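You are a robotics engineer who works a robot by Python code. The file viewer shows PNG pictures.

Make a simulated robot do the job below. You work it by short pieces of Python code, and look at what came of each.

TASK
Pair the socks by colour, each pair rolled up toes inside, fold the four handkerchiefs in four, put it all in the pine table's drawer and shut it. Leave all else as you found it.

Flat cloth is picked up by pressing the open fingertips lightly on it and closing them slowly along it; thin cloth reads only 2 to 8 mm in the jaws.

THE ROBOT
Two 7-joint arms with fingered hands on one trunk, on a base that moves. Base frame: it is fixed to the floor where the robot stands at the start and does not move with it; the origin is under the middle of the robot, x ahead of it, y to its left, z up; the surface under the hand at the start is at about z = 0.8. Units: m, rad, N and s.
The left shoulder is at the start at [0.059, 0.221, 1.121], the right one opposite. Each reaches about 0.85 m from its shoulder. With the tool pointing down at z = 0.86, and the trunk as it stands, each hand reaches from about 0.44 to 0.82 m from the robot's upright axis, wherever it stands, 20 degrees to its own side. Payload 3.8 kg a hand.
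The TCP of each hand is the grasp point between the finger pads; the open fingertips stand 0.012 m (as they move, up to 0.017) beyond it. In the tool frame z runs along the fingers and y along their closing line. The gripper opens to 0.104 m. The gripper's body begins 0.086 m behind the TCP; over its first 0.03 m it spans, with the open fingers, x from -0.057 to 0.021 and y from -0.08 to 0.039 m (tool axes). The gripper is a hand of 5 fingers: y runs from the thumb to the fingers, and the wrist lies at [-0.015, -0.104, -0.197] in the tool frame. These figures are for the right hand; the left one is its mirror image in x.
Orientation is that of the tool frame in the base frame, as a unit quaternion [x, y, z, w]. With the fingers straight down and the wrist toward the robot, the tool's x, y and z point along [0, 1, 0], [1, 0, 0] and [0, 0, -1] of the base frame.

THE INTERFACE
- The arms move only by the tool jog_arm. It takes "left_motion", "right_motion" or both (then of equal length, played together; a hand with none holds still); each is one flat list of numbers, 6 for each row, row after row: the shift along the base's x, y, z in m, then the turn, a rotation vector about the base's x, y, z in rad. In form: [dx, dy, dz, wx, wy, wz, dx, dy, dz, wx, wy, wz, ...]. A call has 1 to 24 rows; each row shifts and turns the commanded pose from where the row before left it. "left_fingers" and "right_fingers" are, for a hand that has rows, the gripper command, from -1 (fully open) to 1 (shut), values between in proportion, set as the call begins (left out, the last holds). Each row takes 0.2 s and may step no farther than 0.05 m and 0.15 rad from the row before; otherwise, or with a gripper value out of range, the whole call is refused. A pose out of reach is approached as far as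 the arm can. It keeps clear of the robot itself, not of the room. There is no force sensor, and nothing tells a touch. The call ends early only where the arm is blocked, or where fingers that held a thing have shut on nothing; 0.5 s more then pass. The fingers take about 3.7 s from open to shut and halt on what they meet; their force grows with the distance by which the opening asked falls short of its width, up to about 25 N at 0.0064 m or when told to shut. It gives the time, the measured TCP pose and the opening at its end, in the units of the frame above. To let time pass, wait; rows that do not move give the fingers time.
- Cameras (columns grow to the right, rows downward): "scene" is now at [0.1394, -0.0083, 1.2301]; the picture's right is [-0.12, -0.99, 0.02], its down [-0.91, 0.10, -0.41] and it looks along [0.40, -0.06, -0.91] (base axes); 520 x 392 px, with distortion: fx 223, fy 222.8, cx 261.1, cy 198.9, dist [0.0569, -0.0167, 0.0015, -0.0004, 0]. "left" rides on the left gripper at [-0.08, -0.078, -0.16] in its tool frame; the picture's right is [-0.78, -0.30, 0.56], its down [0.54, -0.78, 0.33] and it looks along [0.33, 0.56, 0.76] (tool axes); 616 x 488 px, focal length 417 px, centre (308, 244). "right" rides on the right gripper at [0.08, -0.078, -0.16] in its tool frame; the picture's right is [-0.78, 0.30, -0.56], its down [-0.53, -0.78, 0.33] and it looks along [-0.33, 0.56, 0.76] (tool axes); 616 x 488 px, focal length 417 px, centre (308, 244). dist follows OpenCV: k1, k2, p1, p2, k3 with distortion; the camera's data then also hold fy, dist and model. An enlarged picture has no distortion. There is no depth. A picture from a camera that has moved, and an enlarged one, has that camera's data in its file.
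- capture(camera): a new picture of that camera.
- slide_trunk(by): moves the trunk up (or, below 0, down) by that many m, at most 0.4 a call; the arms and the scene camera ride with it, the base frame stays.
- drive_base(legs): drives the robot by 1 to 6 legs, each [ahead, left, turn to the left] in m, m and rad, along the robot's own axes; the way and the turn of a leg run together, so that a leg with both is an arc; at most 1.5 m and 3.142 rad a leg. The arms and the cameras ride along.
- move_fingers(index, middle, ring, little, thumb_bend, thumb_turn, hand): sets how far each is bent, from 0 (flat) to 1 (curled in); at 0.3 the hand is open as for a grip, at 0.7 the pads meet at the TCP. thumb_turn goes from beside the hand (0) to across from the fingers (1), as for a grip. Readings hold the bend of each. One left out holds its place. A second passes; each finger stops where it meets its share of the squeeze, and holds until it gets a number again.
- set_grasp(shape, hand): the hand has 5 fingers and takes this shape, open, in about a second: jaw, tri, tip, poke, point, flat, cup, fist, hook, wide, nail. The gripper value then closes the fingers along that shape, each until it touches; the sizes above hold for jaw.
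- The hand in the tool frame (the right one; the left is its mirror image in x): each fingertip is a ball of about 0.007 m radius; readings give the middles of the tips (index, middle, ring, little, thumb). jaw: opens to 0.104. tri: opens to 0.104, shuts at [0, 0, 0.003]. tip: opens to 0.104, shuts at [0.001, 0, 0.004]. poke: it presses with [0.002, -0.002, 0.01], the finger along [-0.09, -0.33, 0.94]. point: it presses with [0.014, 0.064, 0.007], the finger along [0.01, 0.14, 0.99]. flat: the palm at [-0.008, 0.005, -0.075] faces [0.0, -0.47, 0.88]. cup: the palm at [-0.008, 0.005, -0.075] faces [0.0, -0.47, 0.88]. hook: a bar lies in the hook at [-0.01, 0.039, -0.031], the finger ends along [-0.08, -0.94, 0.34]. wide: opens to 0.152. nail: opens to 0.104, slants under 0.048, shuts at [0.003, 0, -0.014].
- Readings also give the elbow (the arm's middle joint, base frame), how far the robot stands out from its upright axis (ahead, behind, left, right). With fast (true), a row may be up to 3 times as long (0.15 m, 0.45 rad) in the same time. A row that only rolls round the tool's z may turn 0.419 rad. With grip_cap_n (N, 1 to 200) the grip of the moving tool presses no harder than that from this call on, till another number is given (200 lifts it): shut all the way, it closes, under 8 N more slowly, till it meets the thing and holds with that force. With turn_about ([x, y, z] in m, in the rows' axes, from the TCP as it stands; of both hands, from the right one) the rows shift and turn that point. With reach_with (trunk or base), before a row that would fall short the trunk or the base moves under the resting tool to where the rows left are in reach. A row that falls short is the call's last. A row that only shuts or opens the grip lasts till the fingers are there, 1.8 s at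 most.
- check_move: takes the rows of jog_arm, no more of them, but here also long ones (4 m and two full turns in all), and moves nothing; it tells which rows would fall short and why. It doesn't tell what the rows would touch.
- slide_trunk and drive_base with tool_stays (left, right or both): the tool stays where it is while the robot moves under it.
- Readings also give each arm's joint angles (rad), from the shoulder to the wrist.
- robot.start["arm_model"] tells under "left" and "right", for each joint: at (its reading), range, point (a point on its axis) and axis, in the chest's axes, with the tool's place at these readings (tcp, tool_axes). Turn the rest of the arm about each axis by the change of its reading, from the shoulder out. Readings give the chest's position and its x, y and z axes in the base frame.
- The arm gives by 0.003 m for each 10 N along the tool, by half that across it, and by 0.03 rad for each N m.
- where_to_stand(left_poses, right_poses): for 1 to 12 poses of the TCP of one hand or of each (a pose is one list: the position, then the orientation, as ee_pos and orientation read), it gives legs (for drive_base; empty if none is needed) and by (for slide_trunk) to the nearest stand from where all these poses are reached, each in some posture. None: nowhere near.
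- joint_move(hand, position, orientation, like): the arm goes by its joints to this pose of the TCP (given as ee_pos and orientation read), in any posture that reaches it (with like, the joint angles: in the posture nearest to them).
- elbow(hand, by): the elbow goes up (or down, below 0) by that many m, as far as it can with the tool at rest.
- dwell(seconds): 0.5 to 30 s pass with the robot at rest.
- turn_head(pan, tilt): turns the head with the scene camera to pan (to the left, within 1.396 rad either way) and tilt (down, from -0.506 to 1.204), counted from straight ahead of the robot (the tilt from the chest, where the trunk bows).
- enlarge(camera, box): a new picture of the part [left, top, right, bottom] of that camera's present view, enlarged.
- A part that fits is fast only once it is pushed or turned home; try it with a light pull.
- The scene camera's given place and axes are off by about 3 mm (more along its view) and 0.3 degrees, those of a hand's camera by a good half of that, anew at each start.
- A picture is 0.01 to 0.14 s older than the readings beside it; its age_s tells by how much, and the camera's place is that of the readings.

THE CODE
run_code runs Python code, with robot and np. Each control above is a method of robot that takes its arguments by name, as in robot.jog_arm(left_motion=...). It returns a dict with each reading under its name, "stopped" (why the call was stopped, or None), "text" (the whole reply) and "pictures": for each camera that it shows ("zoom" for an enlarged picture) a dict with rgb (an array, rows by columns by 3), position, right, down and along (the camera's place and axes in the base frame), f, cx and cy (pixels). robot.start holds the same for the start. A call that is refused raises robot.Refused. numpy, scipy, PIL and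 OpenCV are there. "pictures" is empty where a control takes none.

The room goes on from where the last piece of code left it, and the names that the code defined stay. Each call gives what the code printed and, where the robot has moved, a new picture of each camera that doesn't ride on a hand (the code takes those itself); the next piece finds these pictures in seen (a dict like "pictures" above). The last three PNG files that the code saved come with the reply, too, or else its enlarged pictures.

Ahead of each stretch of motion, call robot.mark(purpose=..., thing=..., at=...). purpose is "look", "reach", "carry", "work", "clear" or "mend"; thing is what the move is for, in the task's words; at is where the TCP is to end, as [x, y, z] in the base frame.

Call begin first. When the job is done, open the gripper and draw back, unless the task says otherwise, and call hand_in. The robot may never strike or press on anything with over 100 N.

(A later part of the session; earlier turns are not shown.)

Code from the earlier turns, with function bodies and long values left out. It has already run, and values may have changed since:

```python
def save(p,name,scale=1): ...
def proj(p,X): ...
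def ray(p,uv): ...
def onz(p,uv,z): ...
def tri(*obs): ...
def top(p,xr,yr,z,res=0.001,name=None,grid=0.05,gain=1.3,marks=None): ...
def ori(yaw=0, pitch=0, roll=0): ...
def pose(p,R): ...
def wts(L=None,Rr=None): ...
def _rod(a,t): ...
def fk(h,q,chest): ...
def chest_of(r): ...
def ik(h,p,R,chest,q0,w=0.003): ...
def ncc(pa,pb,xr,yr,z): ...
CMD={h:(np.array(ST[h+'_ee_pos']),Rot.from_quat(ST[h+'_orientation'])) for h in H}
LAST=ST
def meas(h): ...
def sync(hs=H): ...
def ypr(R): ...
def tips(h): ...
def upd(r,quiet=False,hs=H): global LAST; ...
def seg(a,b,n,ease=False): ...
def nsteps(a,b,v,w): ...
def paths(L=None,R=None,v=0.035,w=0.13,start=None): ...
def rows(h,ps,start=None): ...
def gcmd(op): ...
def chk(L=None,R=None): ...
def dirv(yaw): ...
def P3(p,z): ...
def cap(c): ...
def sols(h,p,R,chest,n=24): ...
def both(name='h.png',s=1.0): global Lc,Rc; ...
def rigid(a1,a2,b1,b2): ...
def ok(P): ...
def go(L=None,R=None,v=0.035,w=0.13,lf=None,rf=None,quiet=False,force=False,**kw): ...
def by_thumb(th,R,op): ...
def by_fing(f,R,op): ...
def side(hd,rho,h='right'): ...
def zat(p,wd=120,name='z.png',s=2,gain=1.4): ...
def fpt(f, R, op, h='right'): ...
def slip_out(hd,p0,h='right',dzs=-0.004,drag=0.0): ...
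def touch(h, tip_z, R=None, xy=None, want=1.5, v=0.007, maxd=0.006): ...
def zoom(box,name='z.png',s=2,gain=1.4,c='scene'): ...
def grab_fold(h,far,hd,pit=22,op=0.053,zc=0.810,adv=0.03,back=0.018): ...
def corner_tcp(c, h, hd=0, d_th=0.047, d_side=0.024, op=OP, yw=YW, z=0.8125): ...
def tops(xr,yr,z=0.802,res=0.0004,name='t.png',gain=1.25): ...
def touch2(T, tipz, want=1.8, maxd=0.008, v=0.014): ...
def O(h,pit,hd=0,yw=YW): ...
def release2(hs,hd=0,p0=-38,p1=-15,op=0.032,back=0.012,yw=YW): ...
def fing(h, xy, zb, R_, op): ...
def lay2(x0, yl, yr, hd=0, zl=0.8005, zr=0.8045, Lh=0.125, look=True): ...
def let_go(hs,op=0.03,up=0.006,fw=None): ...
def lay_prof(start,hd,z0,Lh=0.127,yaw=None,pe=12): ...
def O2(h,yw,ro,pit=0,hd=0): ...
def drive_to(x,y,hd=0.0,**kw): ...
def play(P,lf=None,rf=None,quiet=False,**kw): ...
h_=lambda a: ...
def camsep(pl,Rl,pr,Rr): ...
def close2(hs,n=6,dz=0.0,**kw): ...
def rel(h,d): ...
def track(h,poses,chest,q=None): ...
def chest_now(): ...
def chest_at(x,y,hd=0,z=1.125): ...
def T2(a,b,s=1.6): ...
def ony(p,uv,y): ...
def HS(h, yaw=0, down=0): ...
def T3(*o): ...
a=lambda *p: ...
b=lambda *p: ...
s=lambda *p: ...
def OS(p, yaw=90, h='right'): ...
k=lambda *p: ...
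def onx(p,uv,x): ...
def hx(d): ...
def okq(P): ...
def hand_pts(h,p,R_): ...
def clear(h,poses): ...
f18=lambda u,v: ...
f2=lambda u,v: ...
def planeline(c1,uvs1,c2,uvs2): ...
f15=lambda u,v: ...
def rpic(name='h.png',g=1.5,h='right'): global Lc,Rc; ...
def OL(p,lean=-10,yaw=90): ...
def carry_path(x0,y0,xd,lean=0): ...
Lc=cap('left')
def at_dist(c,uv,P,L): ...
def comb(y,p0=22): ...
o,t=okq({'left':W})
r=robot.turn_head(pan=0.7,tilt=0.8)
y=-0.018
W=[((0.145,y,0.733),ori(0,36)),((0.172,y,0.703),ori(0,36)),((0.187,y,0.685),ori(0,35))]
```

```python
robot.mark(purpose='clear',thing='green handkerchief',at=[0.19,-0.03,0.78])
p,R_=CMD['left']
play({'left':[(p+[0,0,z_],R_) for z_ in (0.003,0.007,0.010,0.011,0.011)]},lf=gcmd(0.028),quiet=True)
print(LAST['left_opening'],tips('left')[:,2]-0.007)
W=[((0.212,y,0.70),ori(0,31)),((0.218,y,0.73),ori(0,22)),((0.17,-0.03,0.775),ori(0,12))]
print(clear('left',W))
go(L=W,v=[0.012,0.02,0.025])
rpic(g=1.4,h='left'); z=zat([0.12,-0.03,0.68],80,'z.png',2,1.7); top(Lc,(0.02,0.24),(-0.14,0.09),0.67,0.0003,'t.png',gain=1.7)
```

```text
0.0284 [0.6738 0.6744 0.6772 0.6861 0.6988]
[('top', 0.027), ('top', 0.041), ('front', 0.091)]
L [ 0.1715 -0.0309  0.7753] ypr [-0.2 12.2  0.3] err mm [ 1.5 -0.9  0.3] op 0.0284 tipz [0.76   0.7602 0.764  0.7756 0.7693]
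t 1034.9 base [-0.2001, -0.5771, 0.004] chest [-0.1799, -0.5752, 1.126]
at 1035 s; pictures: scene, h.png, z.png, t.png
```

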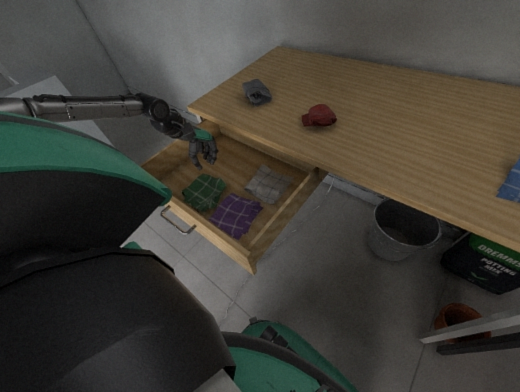

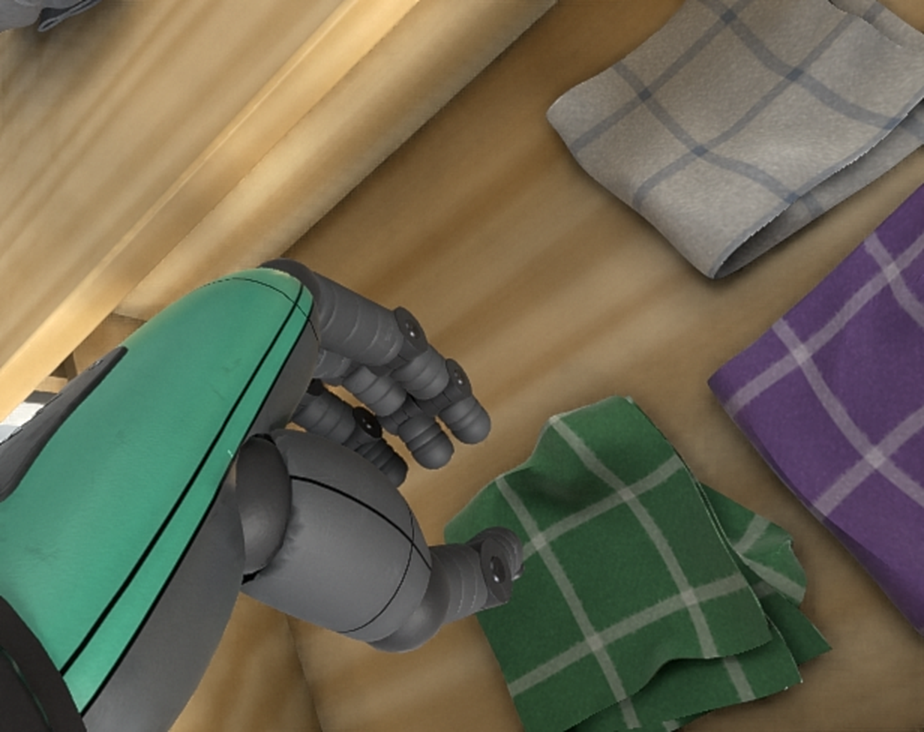

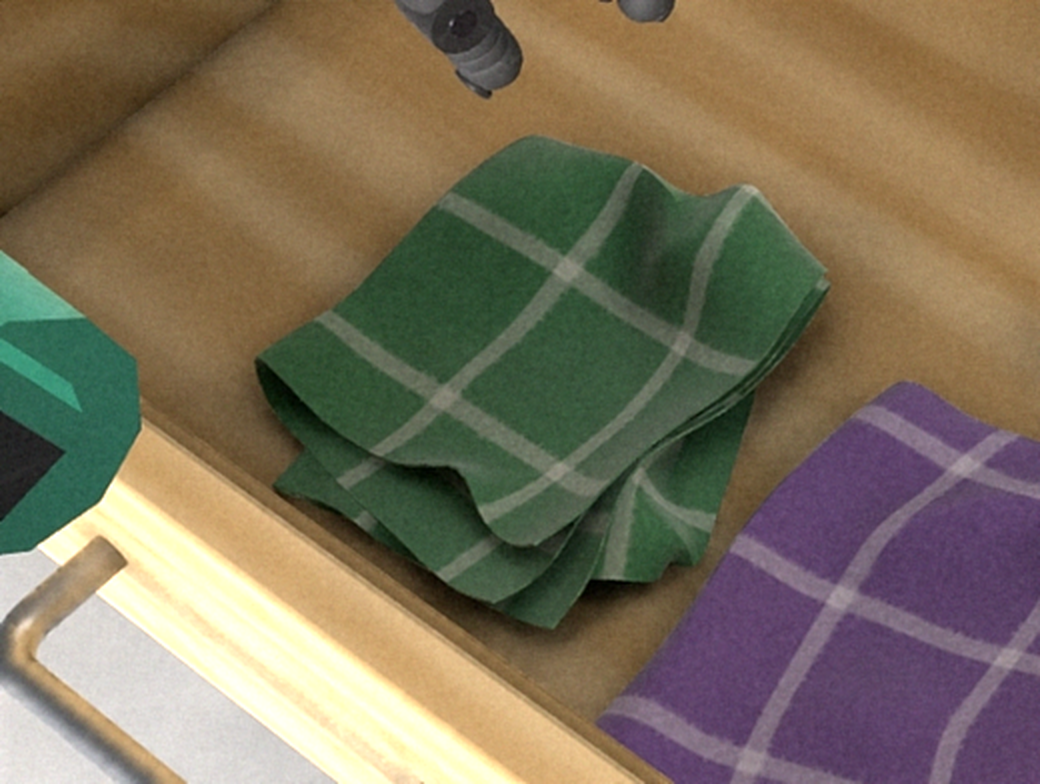

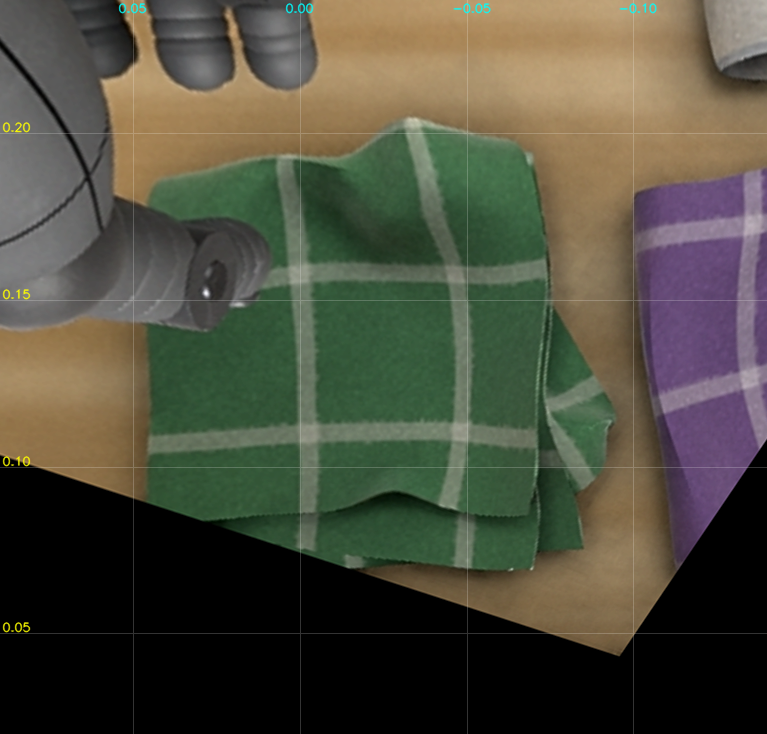

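```python
Z2=zoom([450,300,580,480],'z2.png',1.6,1.8,'left'); Z1=zat([0.1,-0.08,0.675],36,'z.png',1.6,2.0)
```

```text
at 1035 s; pictures: z2.png, z.png
```

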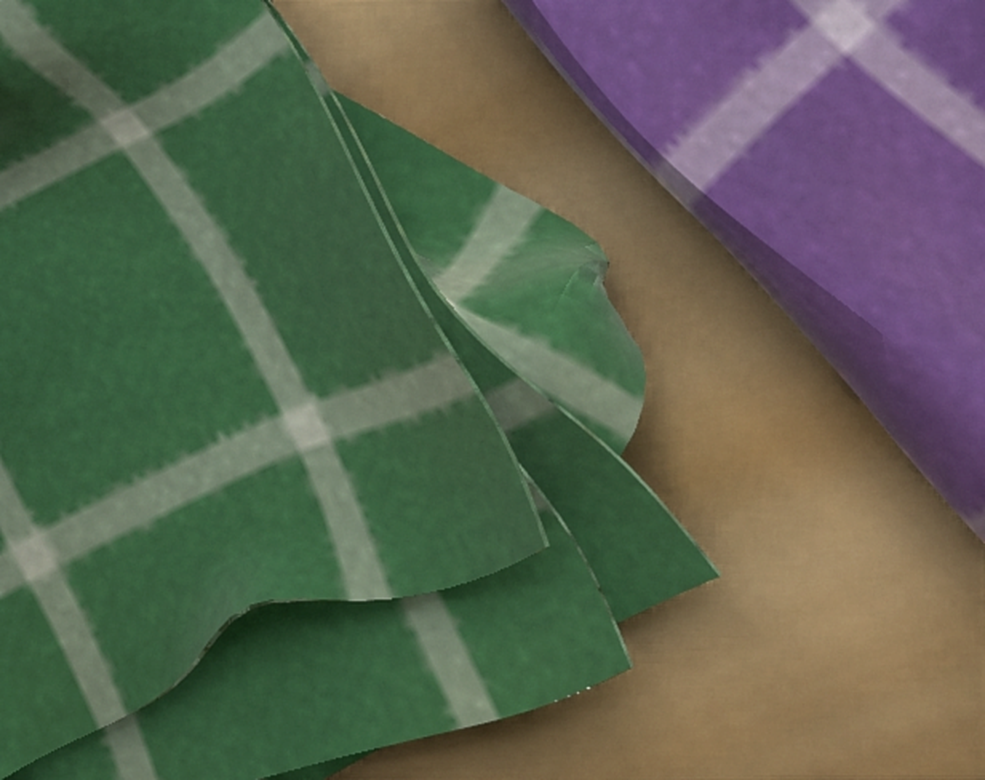

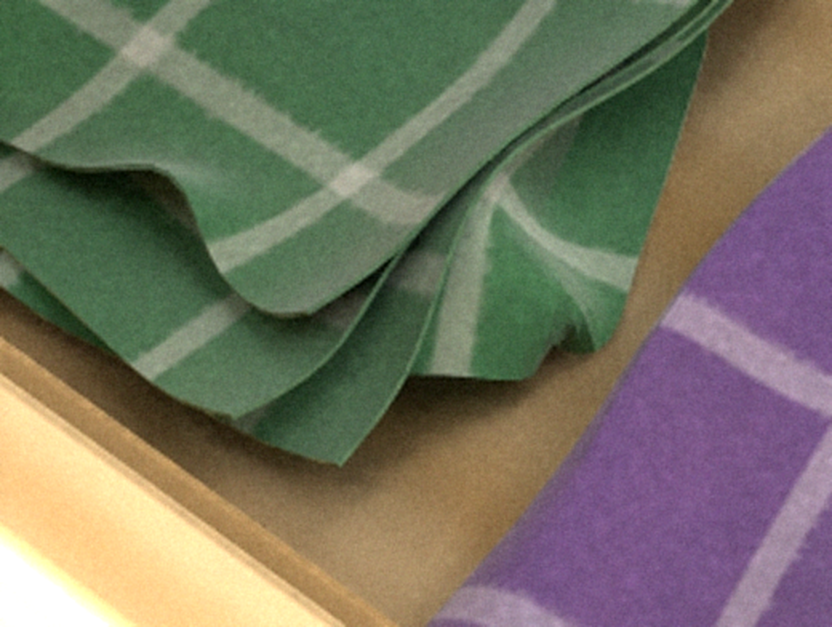

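```python
robot.mark(purpose='mend',thing='green handkerchief',at=[0.147,-0.078,0.673])
R_=ori(14,-0.5); op=0.058
q=by_thumb([0.114,-0.0855,0.7],R_,op); print(q,clear('left',[(P3(q,0.72),R_),(P3(q,0.672),R_)]))
go(L=[(P3(q,0.715),R_)],lf=gcmd(op),v=0.018)
rpic(g=1.4,h='left'); top(Lc,(0.02,0.24),(-0.14,0.09),0.672,0.0003,'t.png',gain=1.7,marks=[t[:2] for t in tips('left')]); print(LAST['left_bend'])
```

```text
[ 0.1489 -0.0768  0.7033] [('front', 0.025), ('front', 0.009)]
L [ 0.1505 -0.0775  0.7159] ypr [13.8 -0.2  0.1] err mm [ 1.6 -0.7  0.9] op 0.0568 tipz [0.7049 0.705  0.709  0.7216 0.7054]
t 1036.2 base [-0.2001, -0.5771, 0.004] chest [-0.1798, -0.5751, 1.126]
[0.48, 0.48, 0.48, 0.48, 0.49, 1.0]
at 1036 s; pictures: scene, h.png, t.png
```

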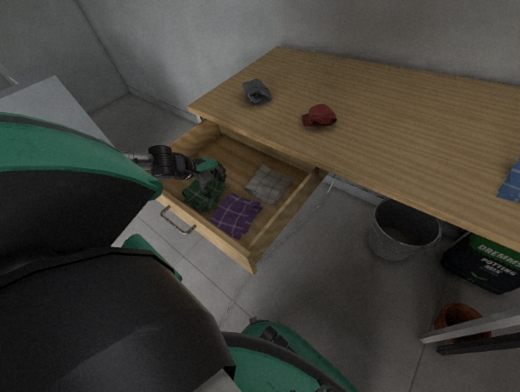

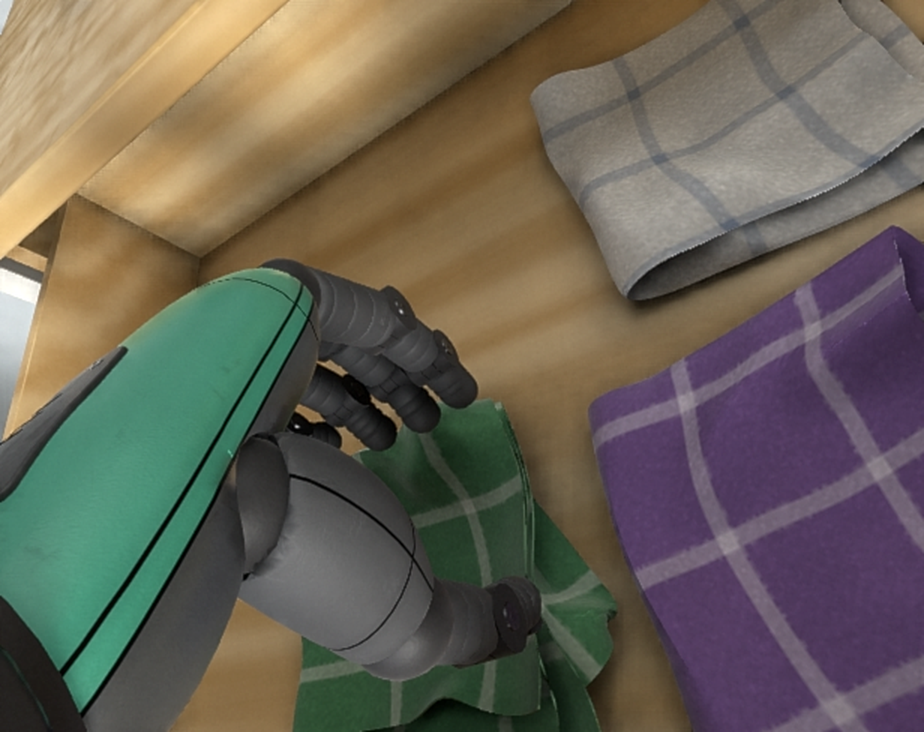

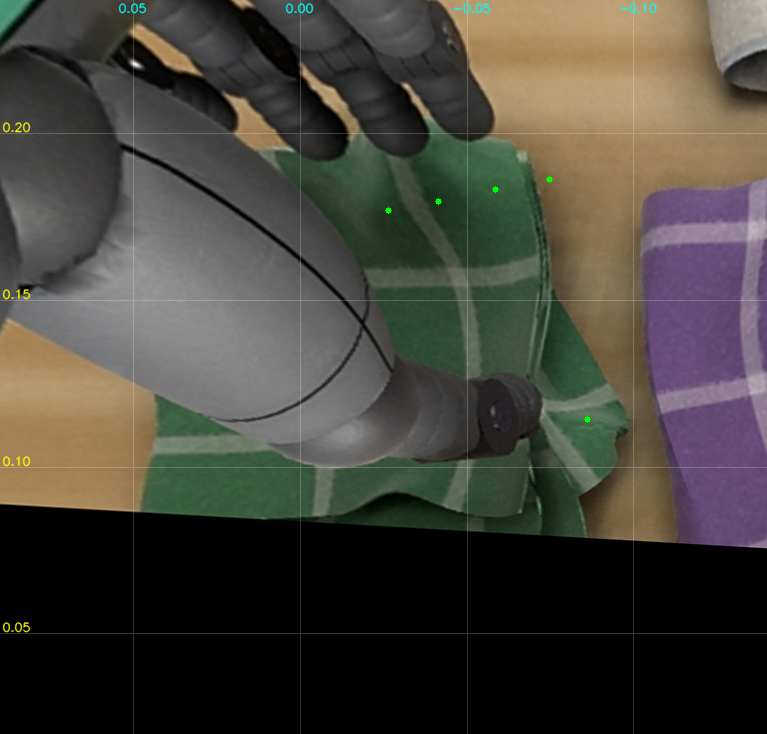

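```python
touch2({'left':([0.1455,-0.077],R_)},{'left':0.6635},want=1.8,maxd=0.006); print(tips('left').round(4).tolist())
r=robot.move_fingers(hand='left',thumb_bend=0.34); upd(r,True); print(tips('left').round(4).tolist())
rpic(g=1.4,h='left'); top(Lc,(0.02,0.24),(-0.14,0.09),0.668,0.0003,'t.png',gain=1.7,marks=[t[:2] for t in tips('left')])
```

```text
left give 1.7 cmd z 0.6723 tipz [0.6632 0.6652 0.6674 0.68   0.6633]
[[0.184, -0.0753, 0.6702], [0.1802, -0.0584, 0.6722], [0.1774, -0.042, 0.6744], [0.1746, -0.0269, 0.687], [0.112, -0.0864, 0.6703]]
[[0.1838, -0.0752, 0.6704], [0.18, -0.0583, 0.6724], [0.1772, -0.0419, 0.6746], [0.1744, -0.0268, 0.6872], [0.0947, -0.0878, 0.6708]]
at 1039 s; pictures: scene, h.png, t.png
```

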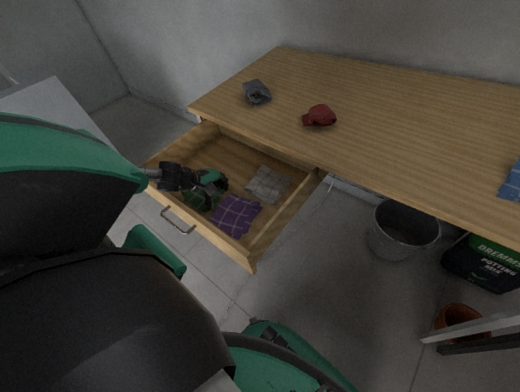

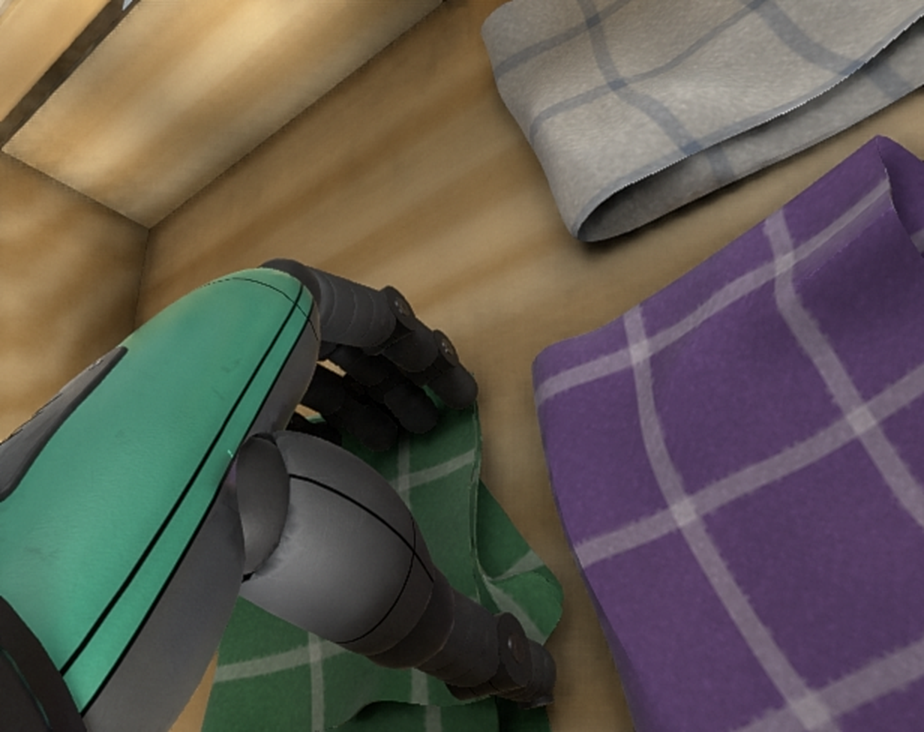

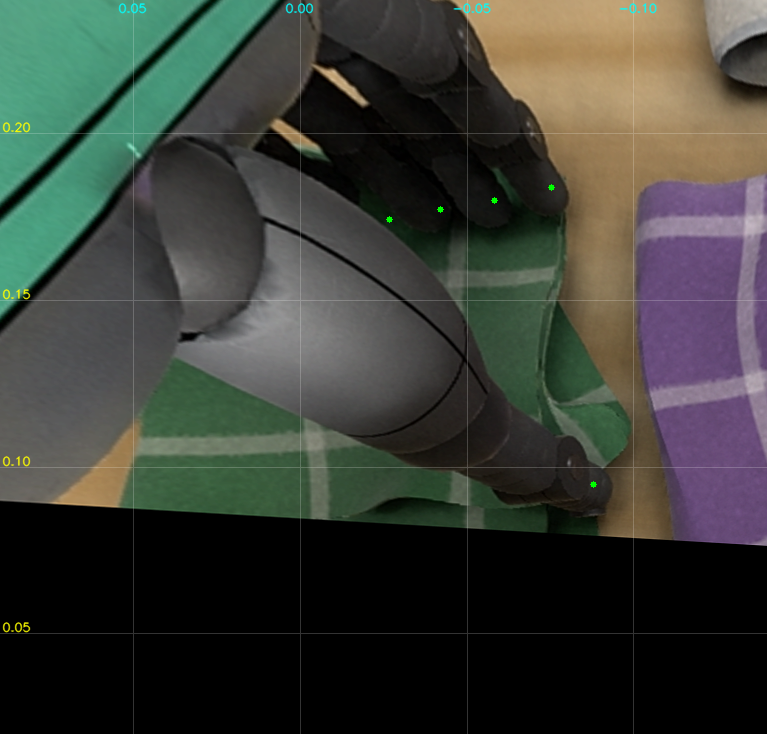

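```python
p,R_=CMD['left']
go(L=[(p+[0.001,0,0.015],R_),(p+[0.015,0.02,0.075],ori(10,8))],v=[0.012,0.025])
rpic(g=1.4,h='left'); Z1=zat([0.11,-0.04,0.675],60,'z.png',1.8,1.9); top(Lc,(0.02,0.24),(-0.14,0.09),0.67,0.0003,'t.png',gain=1.7)
```

```text
L [ 0.1621 -0.058   0.7475] ypr [10.1  8.2  0.2] err mm [ 1.6 -1.   0.2] op 0.0754 tipz [0.7314 0.7315 0.7352 0.7476 0.7454]
t 1040.4 base [-0.2001, -0.5771, 0.004] chest [-0.1795, -0.5752, 1.126]
at 1040 s; pictures: scene, h.png, z.png, t.png
```

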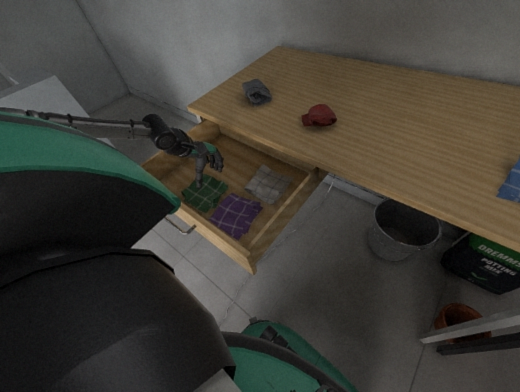

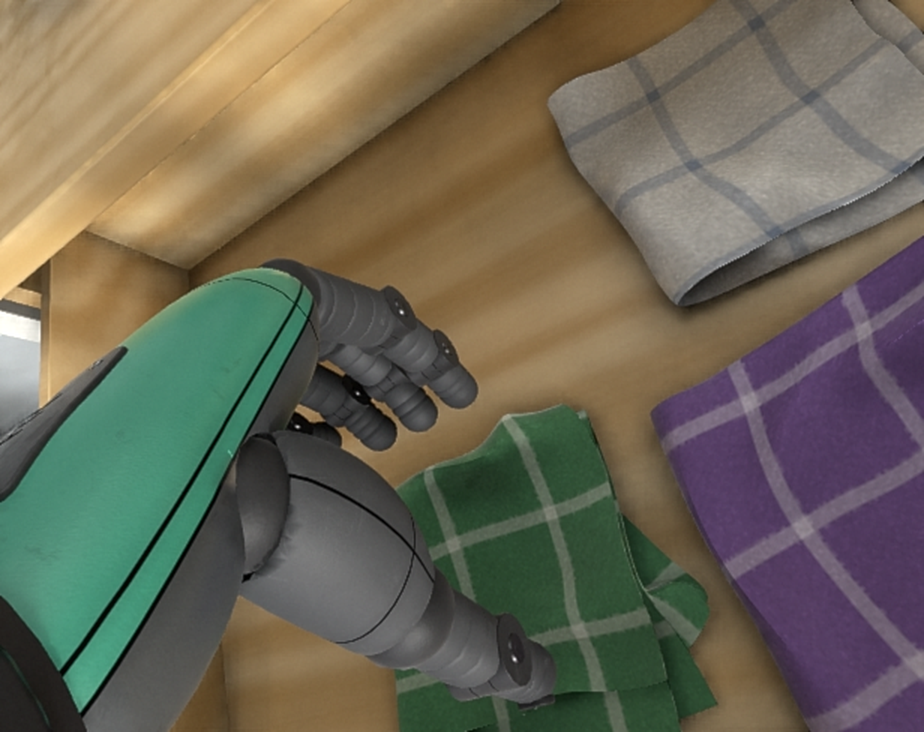

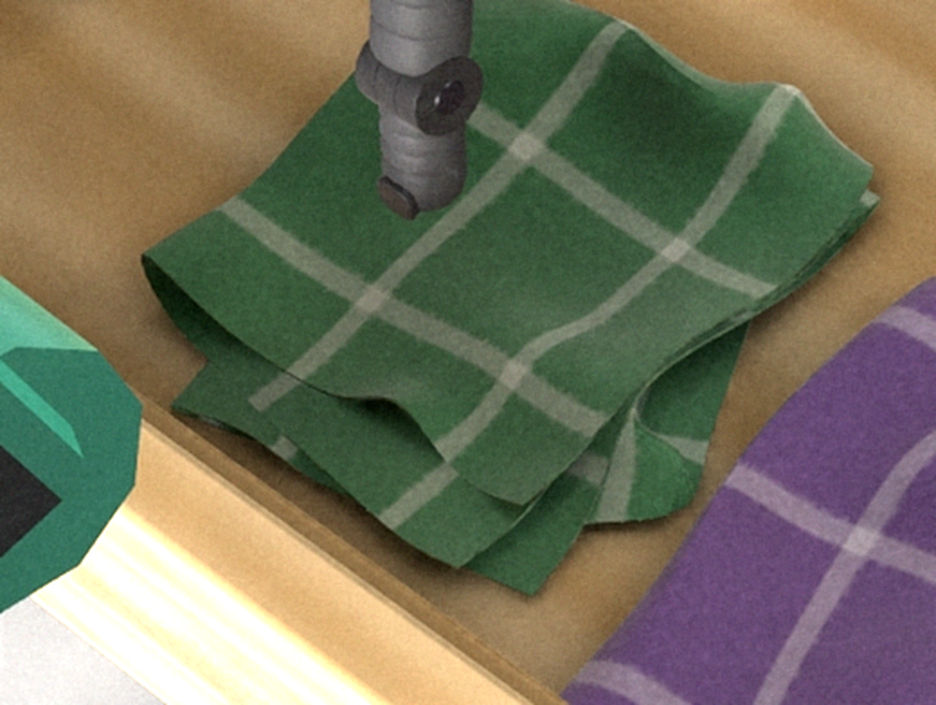

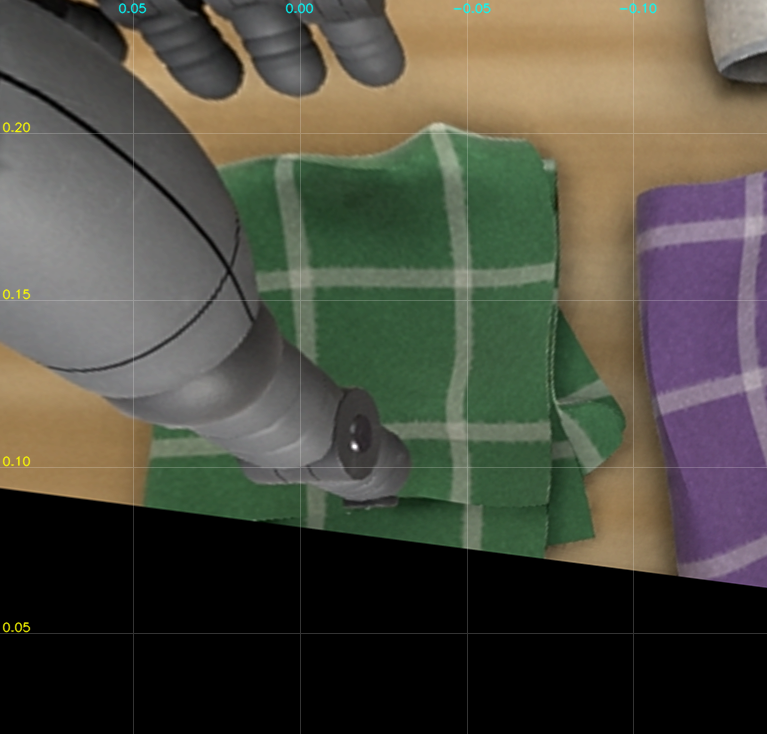

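```python
robot.mark(purpose='mend',thing='green handkerchief',at=[0.137,-0.077,0.673])
R_=ori(90,0)
W=[((0.15,-0.068,0.74),ori(50,4)),((0.137,-0.077,0.712),R_)]
print(clear('left',W+[((0.137,-0.077,0.672),R_)]))
go(L=W,lf=gcmd(0.028),v=0.02,w=0.14); print(LAST['left_joint angles'],LAST['left_bend'])
rpic(g=1.4,h='left'); top(Lc,(0.02,0.24),(-0.14,0.09),0.67,0.0003,'t.png',gain=1.7,marks=[t[:2] for t in tips('left')])
```

```text
[('front', 0.039), ('front', 0.032), ('front', 0.032)]
L [ 0.1386 -0.0773  0.712 ] ypr [89.8 -0.2  0. ] err mm [ 1.6 -0.3  0. ] op 0.0275 tipz [0.7013 0.7012 0.7049 0.7174 0.7023]
t 1043.2 base [-0.2, -0.5771, 0.004] chest [-0.1793, -0.5751, 1.126]
[1.25, 1.566, -1.749, 2.03, 0.684, -1.395, 2.347] [0.59, 0.59, 0.59, 0.59, 0.59, 1.0]
at 1043 s; pictures: scene, h.png, t.png
```

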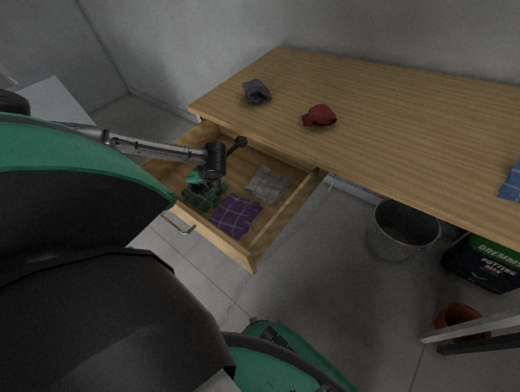

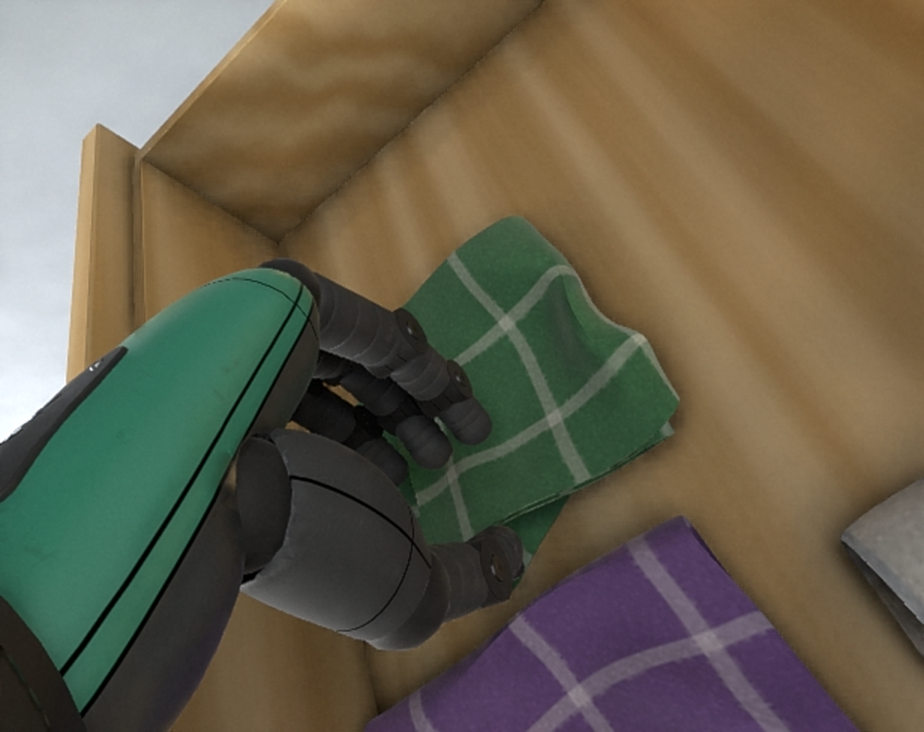

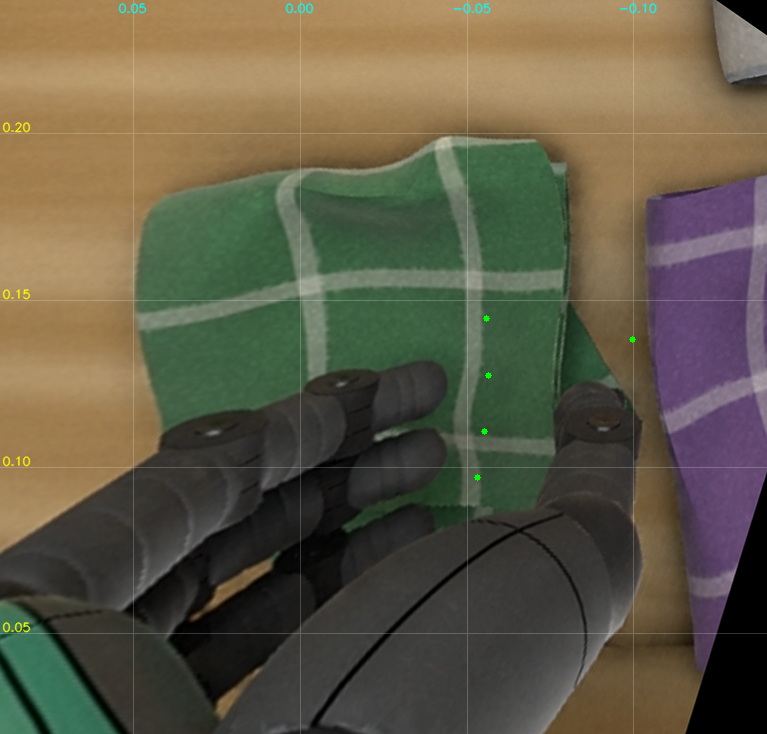

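```python
R_=ori(90,-3.5)
touch2({'left':([0.136,-0.074],R_)},{'left':0.662},want=1.6,maxd=0.006)
p,_=CMD['left']
play({'left':[(p,R_)]*3},lf=gcmd(0.013),quiet=True); print(LAST['left_opening'],LAST['left_bend'])
r=robot.move_fingers(hand='left',index=0.72,middle=0.66,ring=0.6,little=0.6,thumb_bend=0.71); upd(r,True); print(LAST['left_opening'],LAST['left_bend'])
go(L=[(p+[0,0.003,0.034],R_)],v=0.009)
rpic(g=1.4,h='left'); Z1=zat([0.12,-0.05,0.69],60,'z.png',1.8,1.9)
```

```text
left give 2.2 cmd z 0.671 tipz [0.6637 0.6635 0.6673 0.6798 0.6623]
0.0096 [0.7, 0.68, 0.7, 0.7, 0.66, 1.0]
0.0006 [0.7, 0.67, 0.6, 0.6, 0.7, 1.0]
L [ 0.137  -0.0712  0.7056] ypr [89.8 -3.4  0. ] err mm [ 1.  -0.2  0.6] op 0.0003 tipz [0.6963 0.6959 0.6998 0.7119 0.6956]
t 1048.8 base [-0.2001, -0.5771, 0.004] chest [-0.1798, -0.5754, 1.126]
at 1049 s; pictures: scene, h.png, z.png
```

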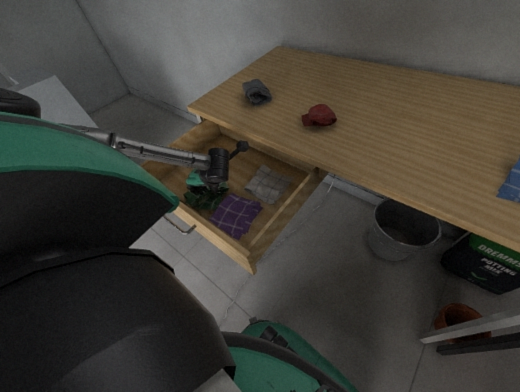

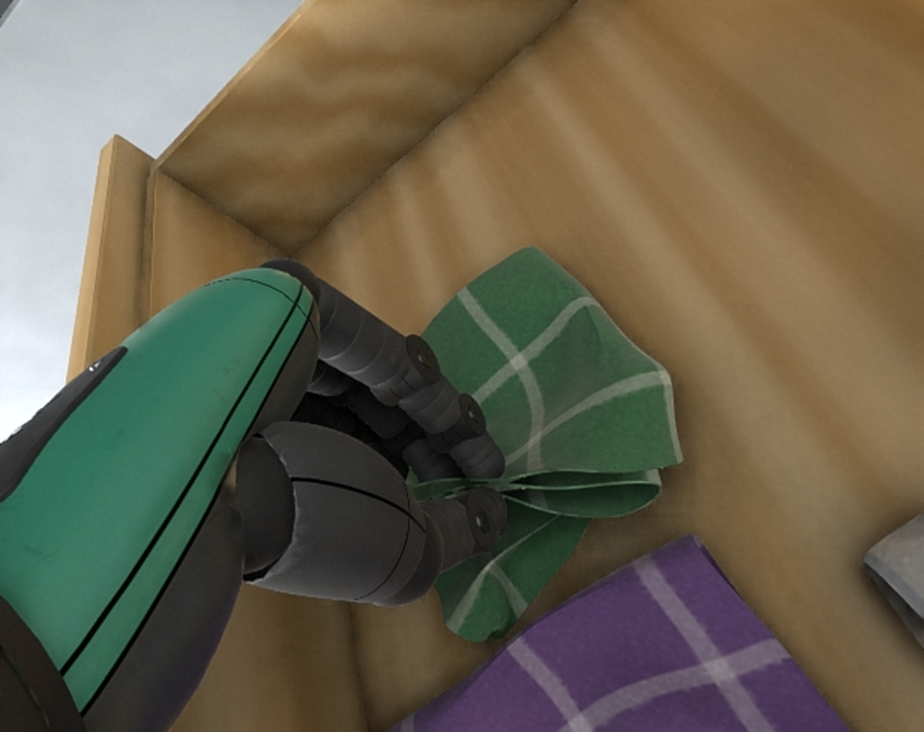

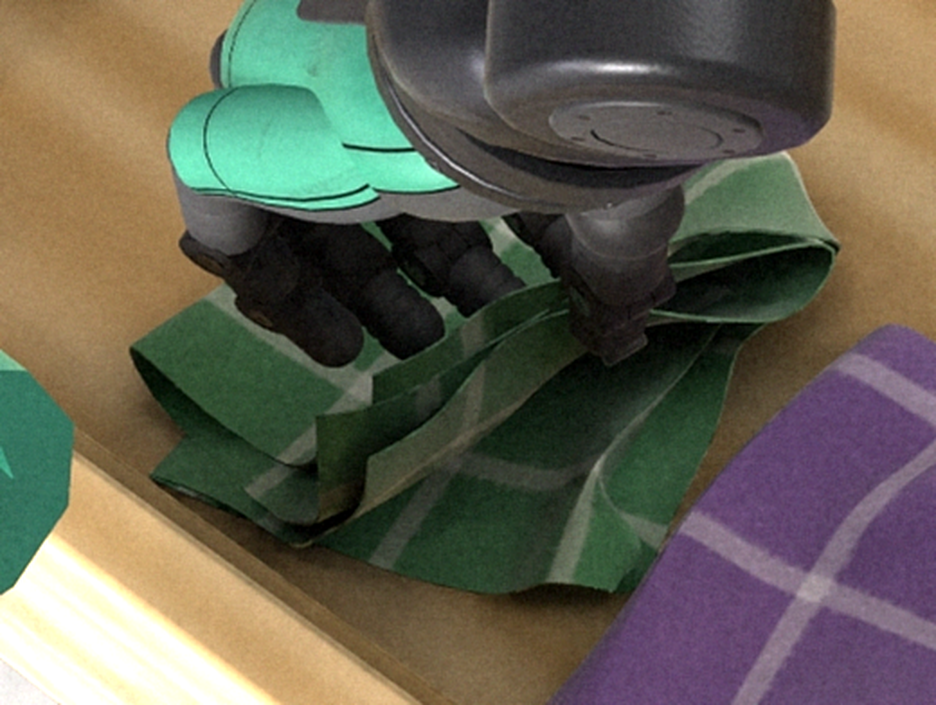

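```python
R2=ori(90,-8)
go(L=[((0.146,-0.076,0.695),ori(90,-6)),((0.151,-0.081,0.679),R2)],v=0.008)
rpic('h0.png',g=1.4,h='left')
p,_=CMD['left']
robot.mark(purpose='clear',thing='green handkerchief',at=[0.16,-0.06,0.78])
play({'left':[(p+[0,0.002*i,z_],R2) for i,z_ in enumerate((0.002,0.005,0.009,0.013,0.016))]},lf=gcmd(0.026),quiet=True)
go(L=[(p+[0.003,0.008,0.045],ori(88,-3)),((0.175,-0.06,0.78),ori(55,5))],v=[0.015,0.025],w=0.14)
rpic(g=1.4,h='left'); Z1=zat([0.11,-0.04,0.675],60,'z.png',1.8,1.9)
```

```text
L [ 0.1524 -0.081   0.6795] ypr [89.7 -7.8  0.4] err mm [1.4 0.  0.5] op 0.0003 tipz [0.6706 0.6708 0.6754 0.6876 0.6689]
t 1050.2 base [-0.2, -0.5771, 0.004] chest [-0.1796, -0.5753, 1.1258]
L [ 0.1768 -0.0601  0.7807] ypr [54.7  4.9  0.4] err mm [ 1.8 -0.1  0.7] op 0.0252 tipz [0.768  0.768  0.7721 0.784  0.7724]
t 1053.3 base [-0.2001, -0.5771, 0.004] chest [-0.1797, -0.5753, 1.1258]
at 1053 s; pictures: scene, h0.png, h.png, z.png
```

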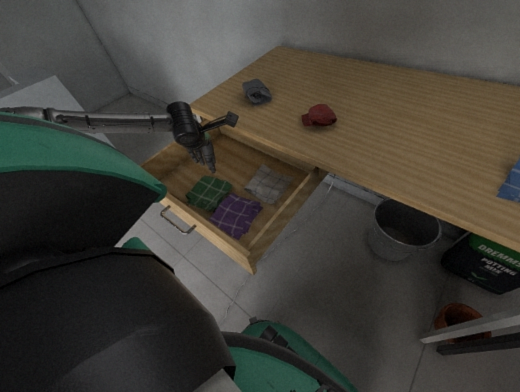

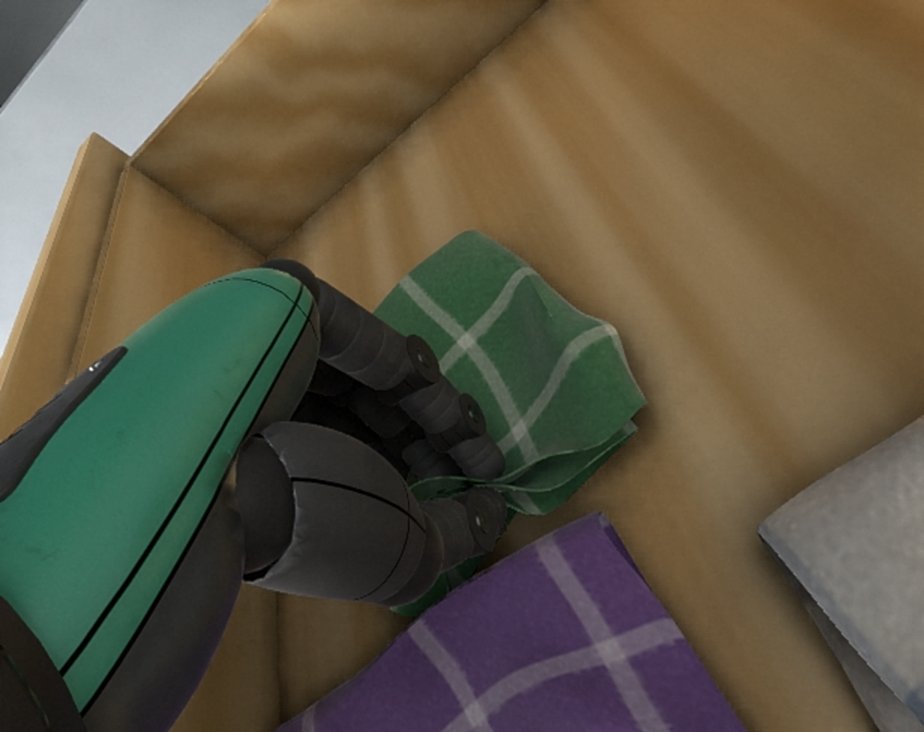

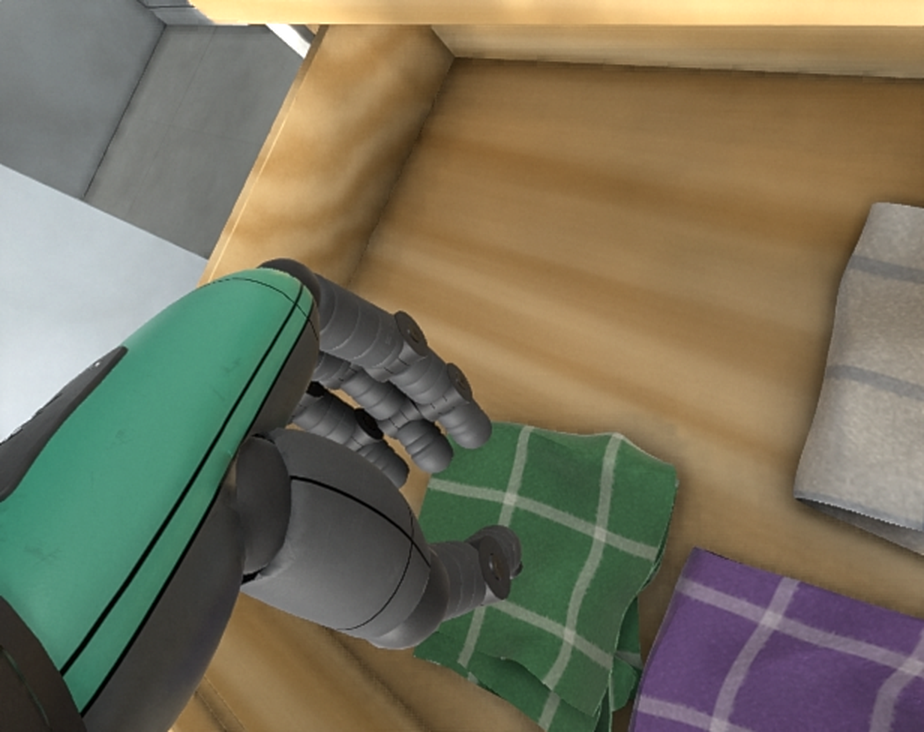

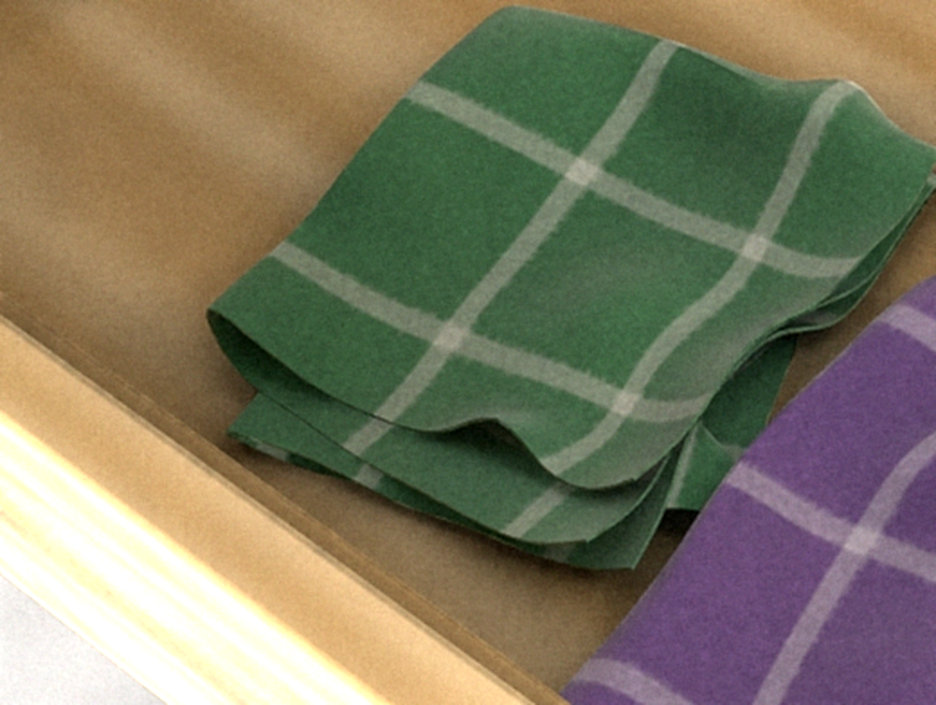

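```python
Lc=cap('left'); Z2=zoom([300,330,480,488],'z2.png',1.5,1.7,'left'); top(Z2,(0.05,0.22),(-0.13,0.03),0.672,0.0002,'t.png',gain=1.7,grid=0.02)
for nm,uv,z_ in [('2nd',(635,568),0.668),('3rd',(590,541),0.675),('top',(635,481),0.682),('bottom stripe end',(673,508),0.667),('bottom cross',(697,425),0.68)]:
    print(nm,onz(Z1,f18(*uv),z_).round(4))
```

```text
2nd [ 0.0964 -0.1015  0.668 ]
3rd [ 0.0934 -0.094   0.675 ]
top [ 0.107  -0.0959  0.682 ]
bottom stripe end [ 0.1117 -0.0963  0.667 ]
bottom cross [ 0.125  -0.0947  0.68  ]
at 1053 s; pictures: z2.png, t.png
```

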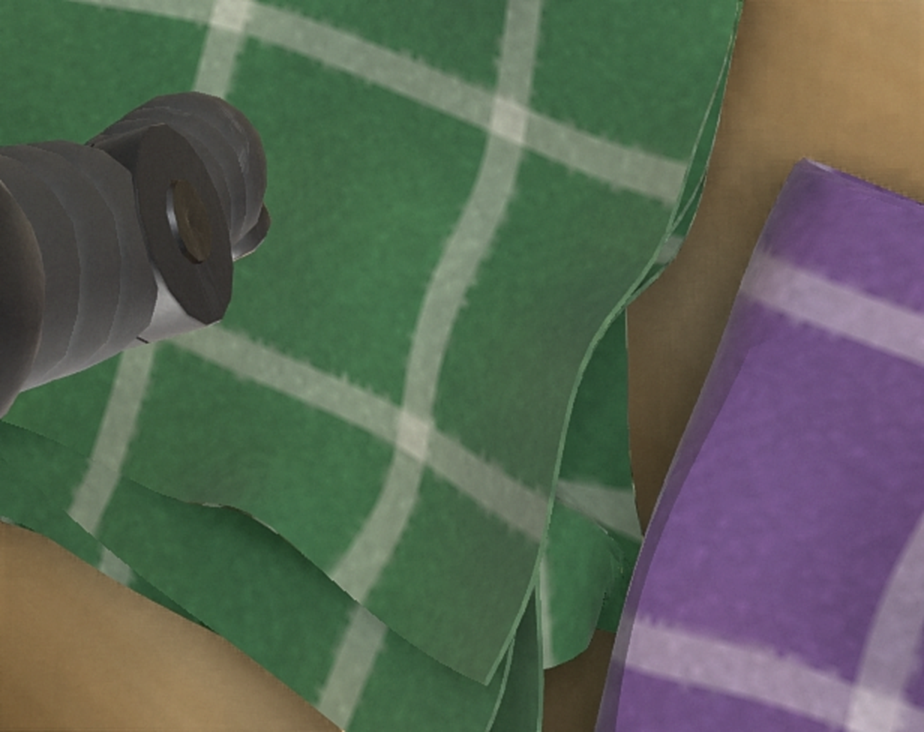

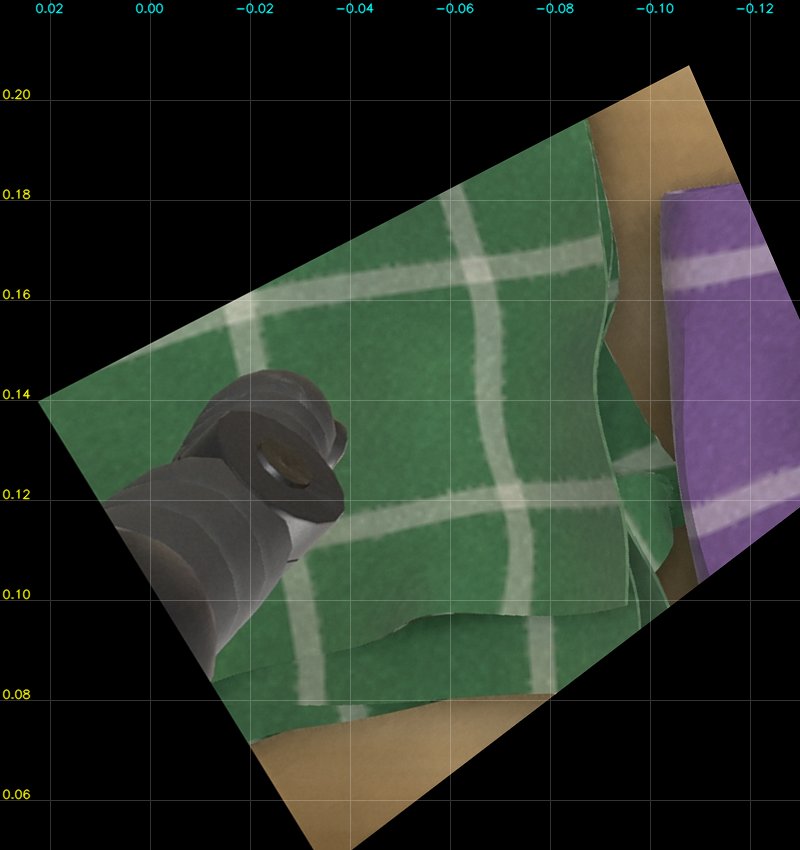

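```python
robot.mark(purpose='reach',thing='blue handkerchief',at=[0.528,-0.79,0.812])
W=[((0.2,-0.11,0.87),ori(35,3)),((0.28,-0.36,0.94),ori(-20,0)),((0.33,-0.675,0.91),ori(-88,2))]
go(L=W,lf=gcmd(0.036),v=0.045,w=0.14,quiet=True)
r=robot.turn_head(pan=0.15,tilt=0.8); upd(r,True)
drive_to(0.0,-0.68)
go(L=[((0.528,-0.79,0.85),ori(-90,2))],v=0.025); print(LAST['left_joint angles'])
rpic(g=1.3,h='left'); top(Lc,(0.42,0.64),(-0.87,-0.65),0.806,0.0003,'t.png',gain=1.3,marks=[t[:2] for t in tips('left')]); z=zat([0.52,-0.76,0.81],80,'z.png',2,1.3)
```

```text
L [ 0.5349 -0.7813  0.9096] ypr [-88.2   2.1   0. ] err mm [0. 0. 0.] op 0.0339 tipz [0.898  0.8976 0.9019 0.9135 0.9011]
R [ 0.4065 -1.0209  0.9599] ypr [-5.2 -0.3  0.3] err mm [0. 0. 0.] op 0.0531 tipz [0.949  0.949  0.9523 0.9645 0.9499]
t 1061.7 base [0.0042, -0.681, 0.002] chest [0.0239, -0.6814, 1.1256]
L [ 0.5284 -0.7891  0.851 ] ypr [-89.8   2.1   0. ] err mm [0.4 0.9 1. ] op 0.0339 tipz [0.8394 0.839  0.8433 0.8549 0.8425]
t 1063.4 base [0.004, -0.6809, 0.002] chest [0.023, -0.6807, 1.1257]
[1.501, 0.204, -1.417, 1.244, 1.66, -1.08, -0.637]
at 1063 s; pictures: scene, h.png, t.png, z.png
```

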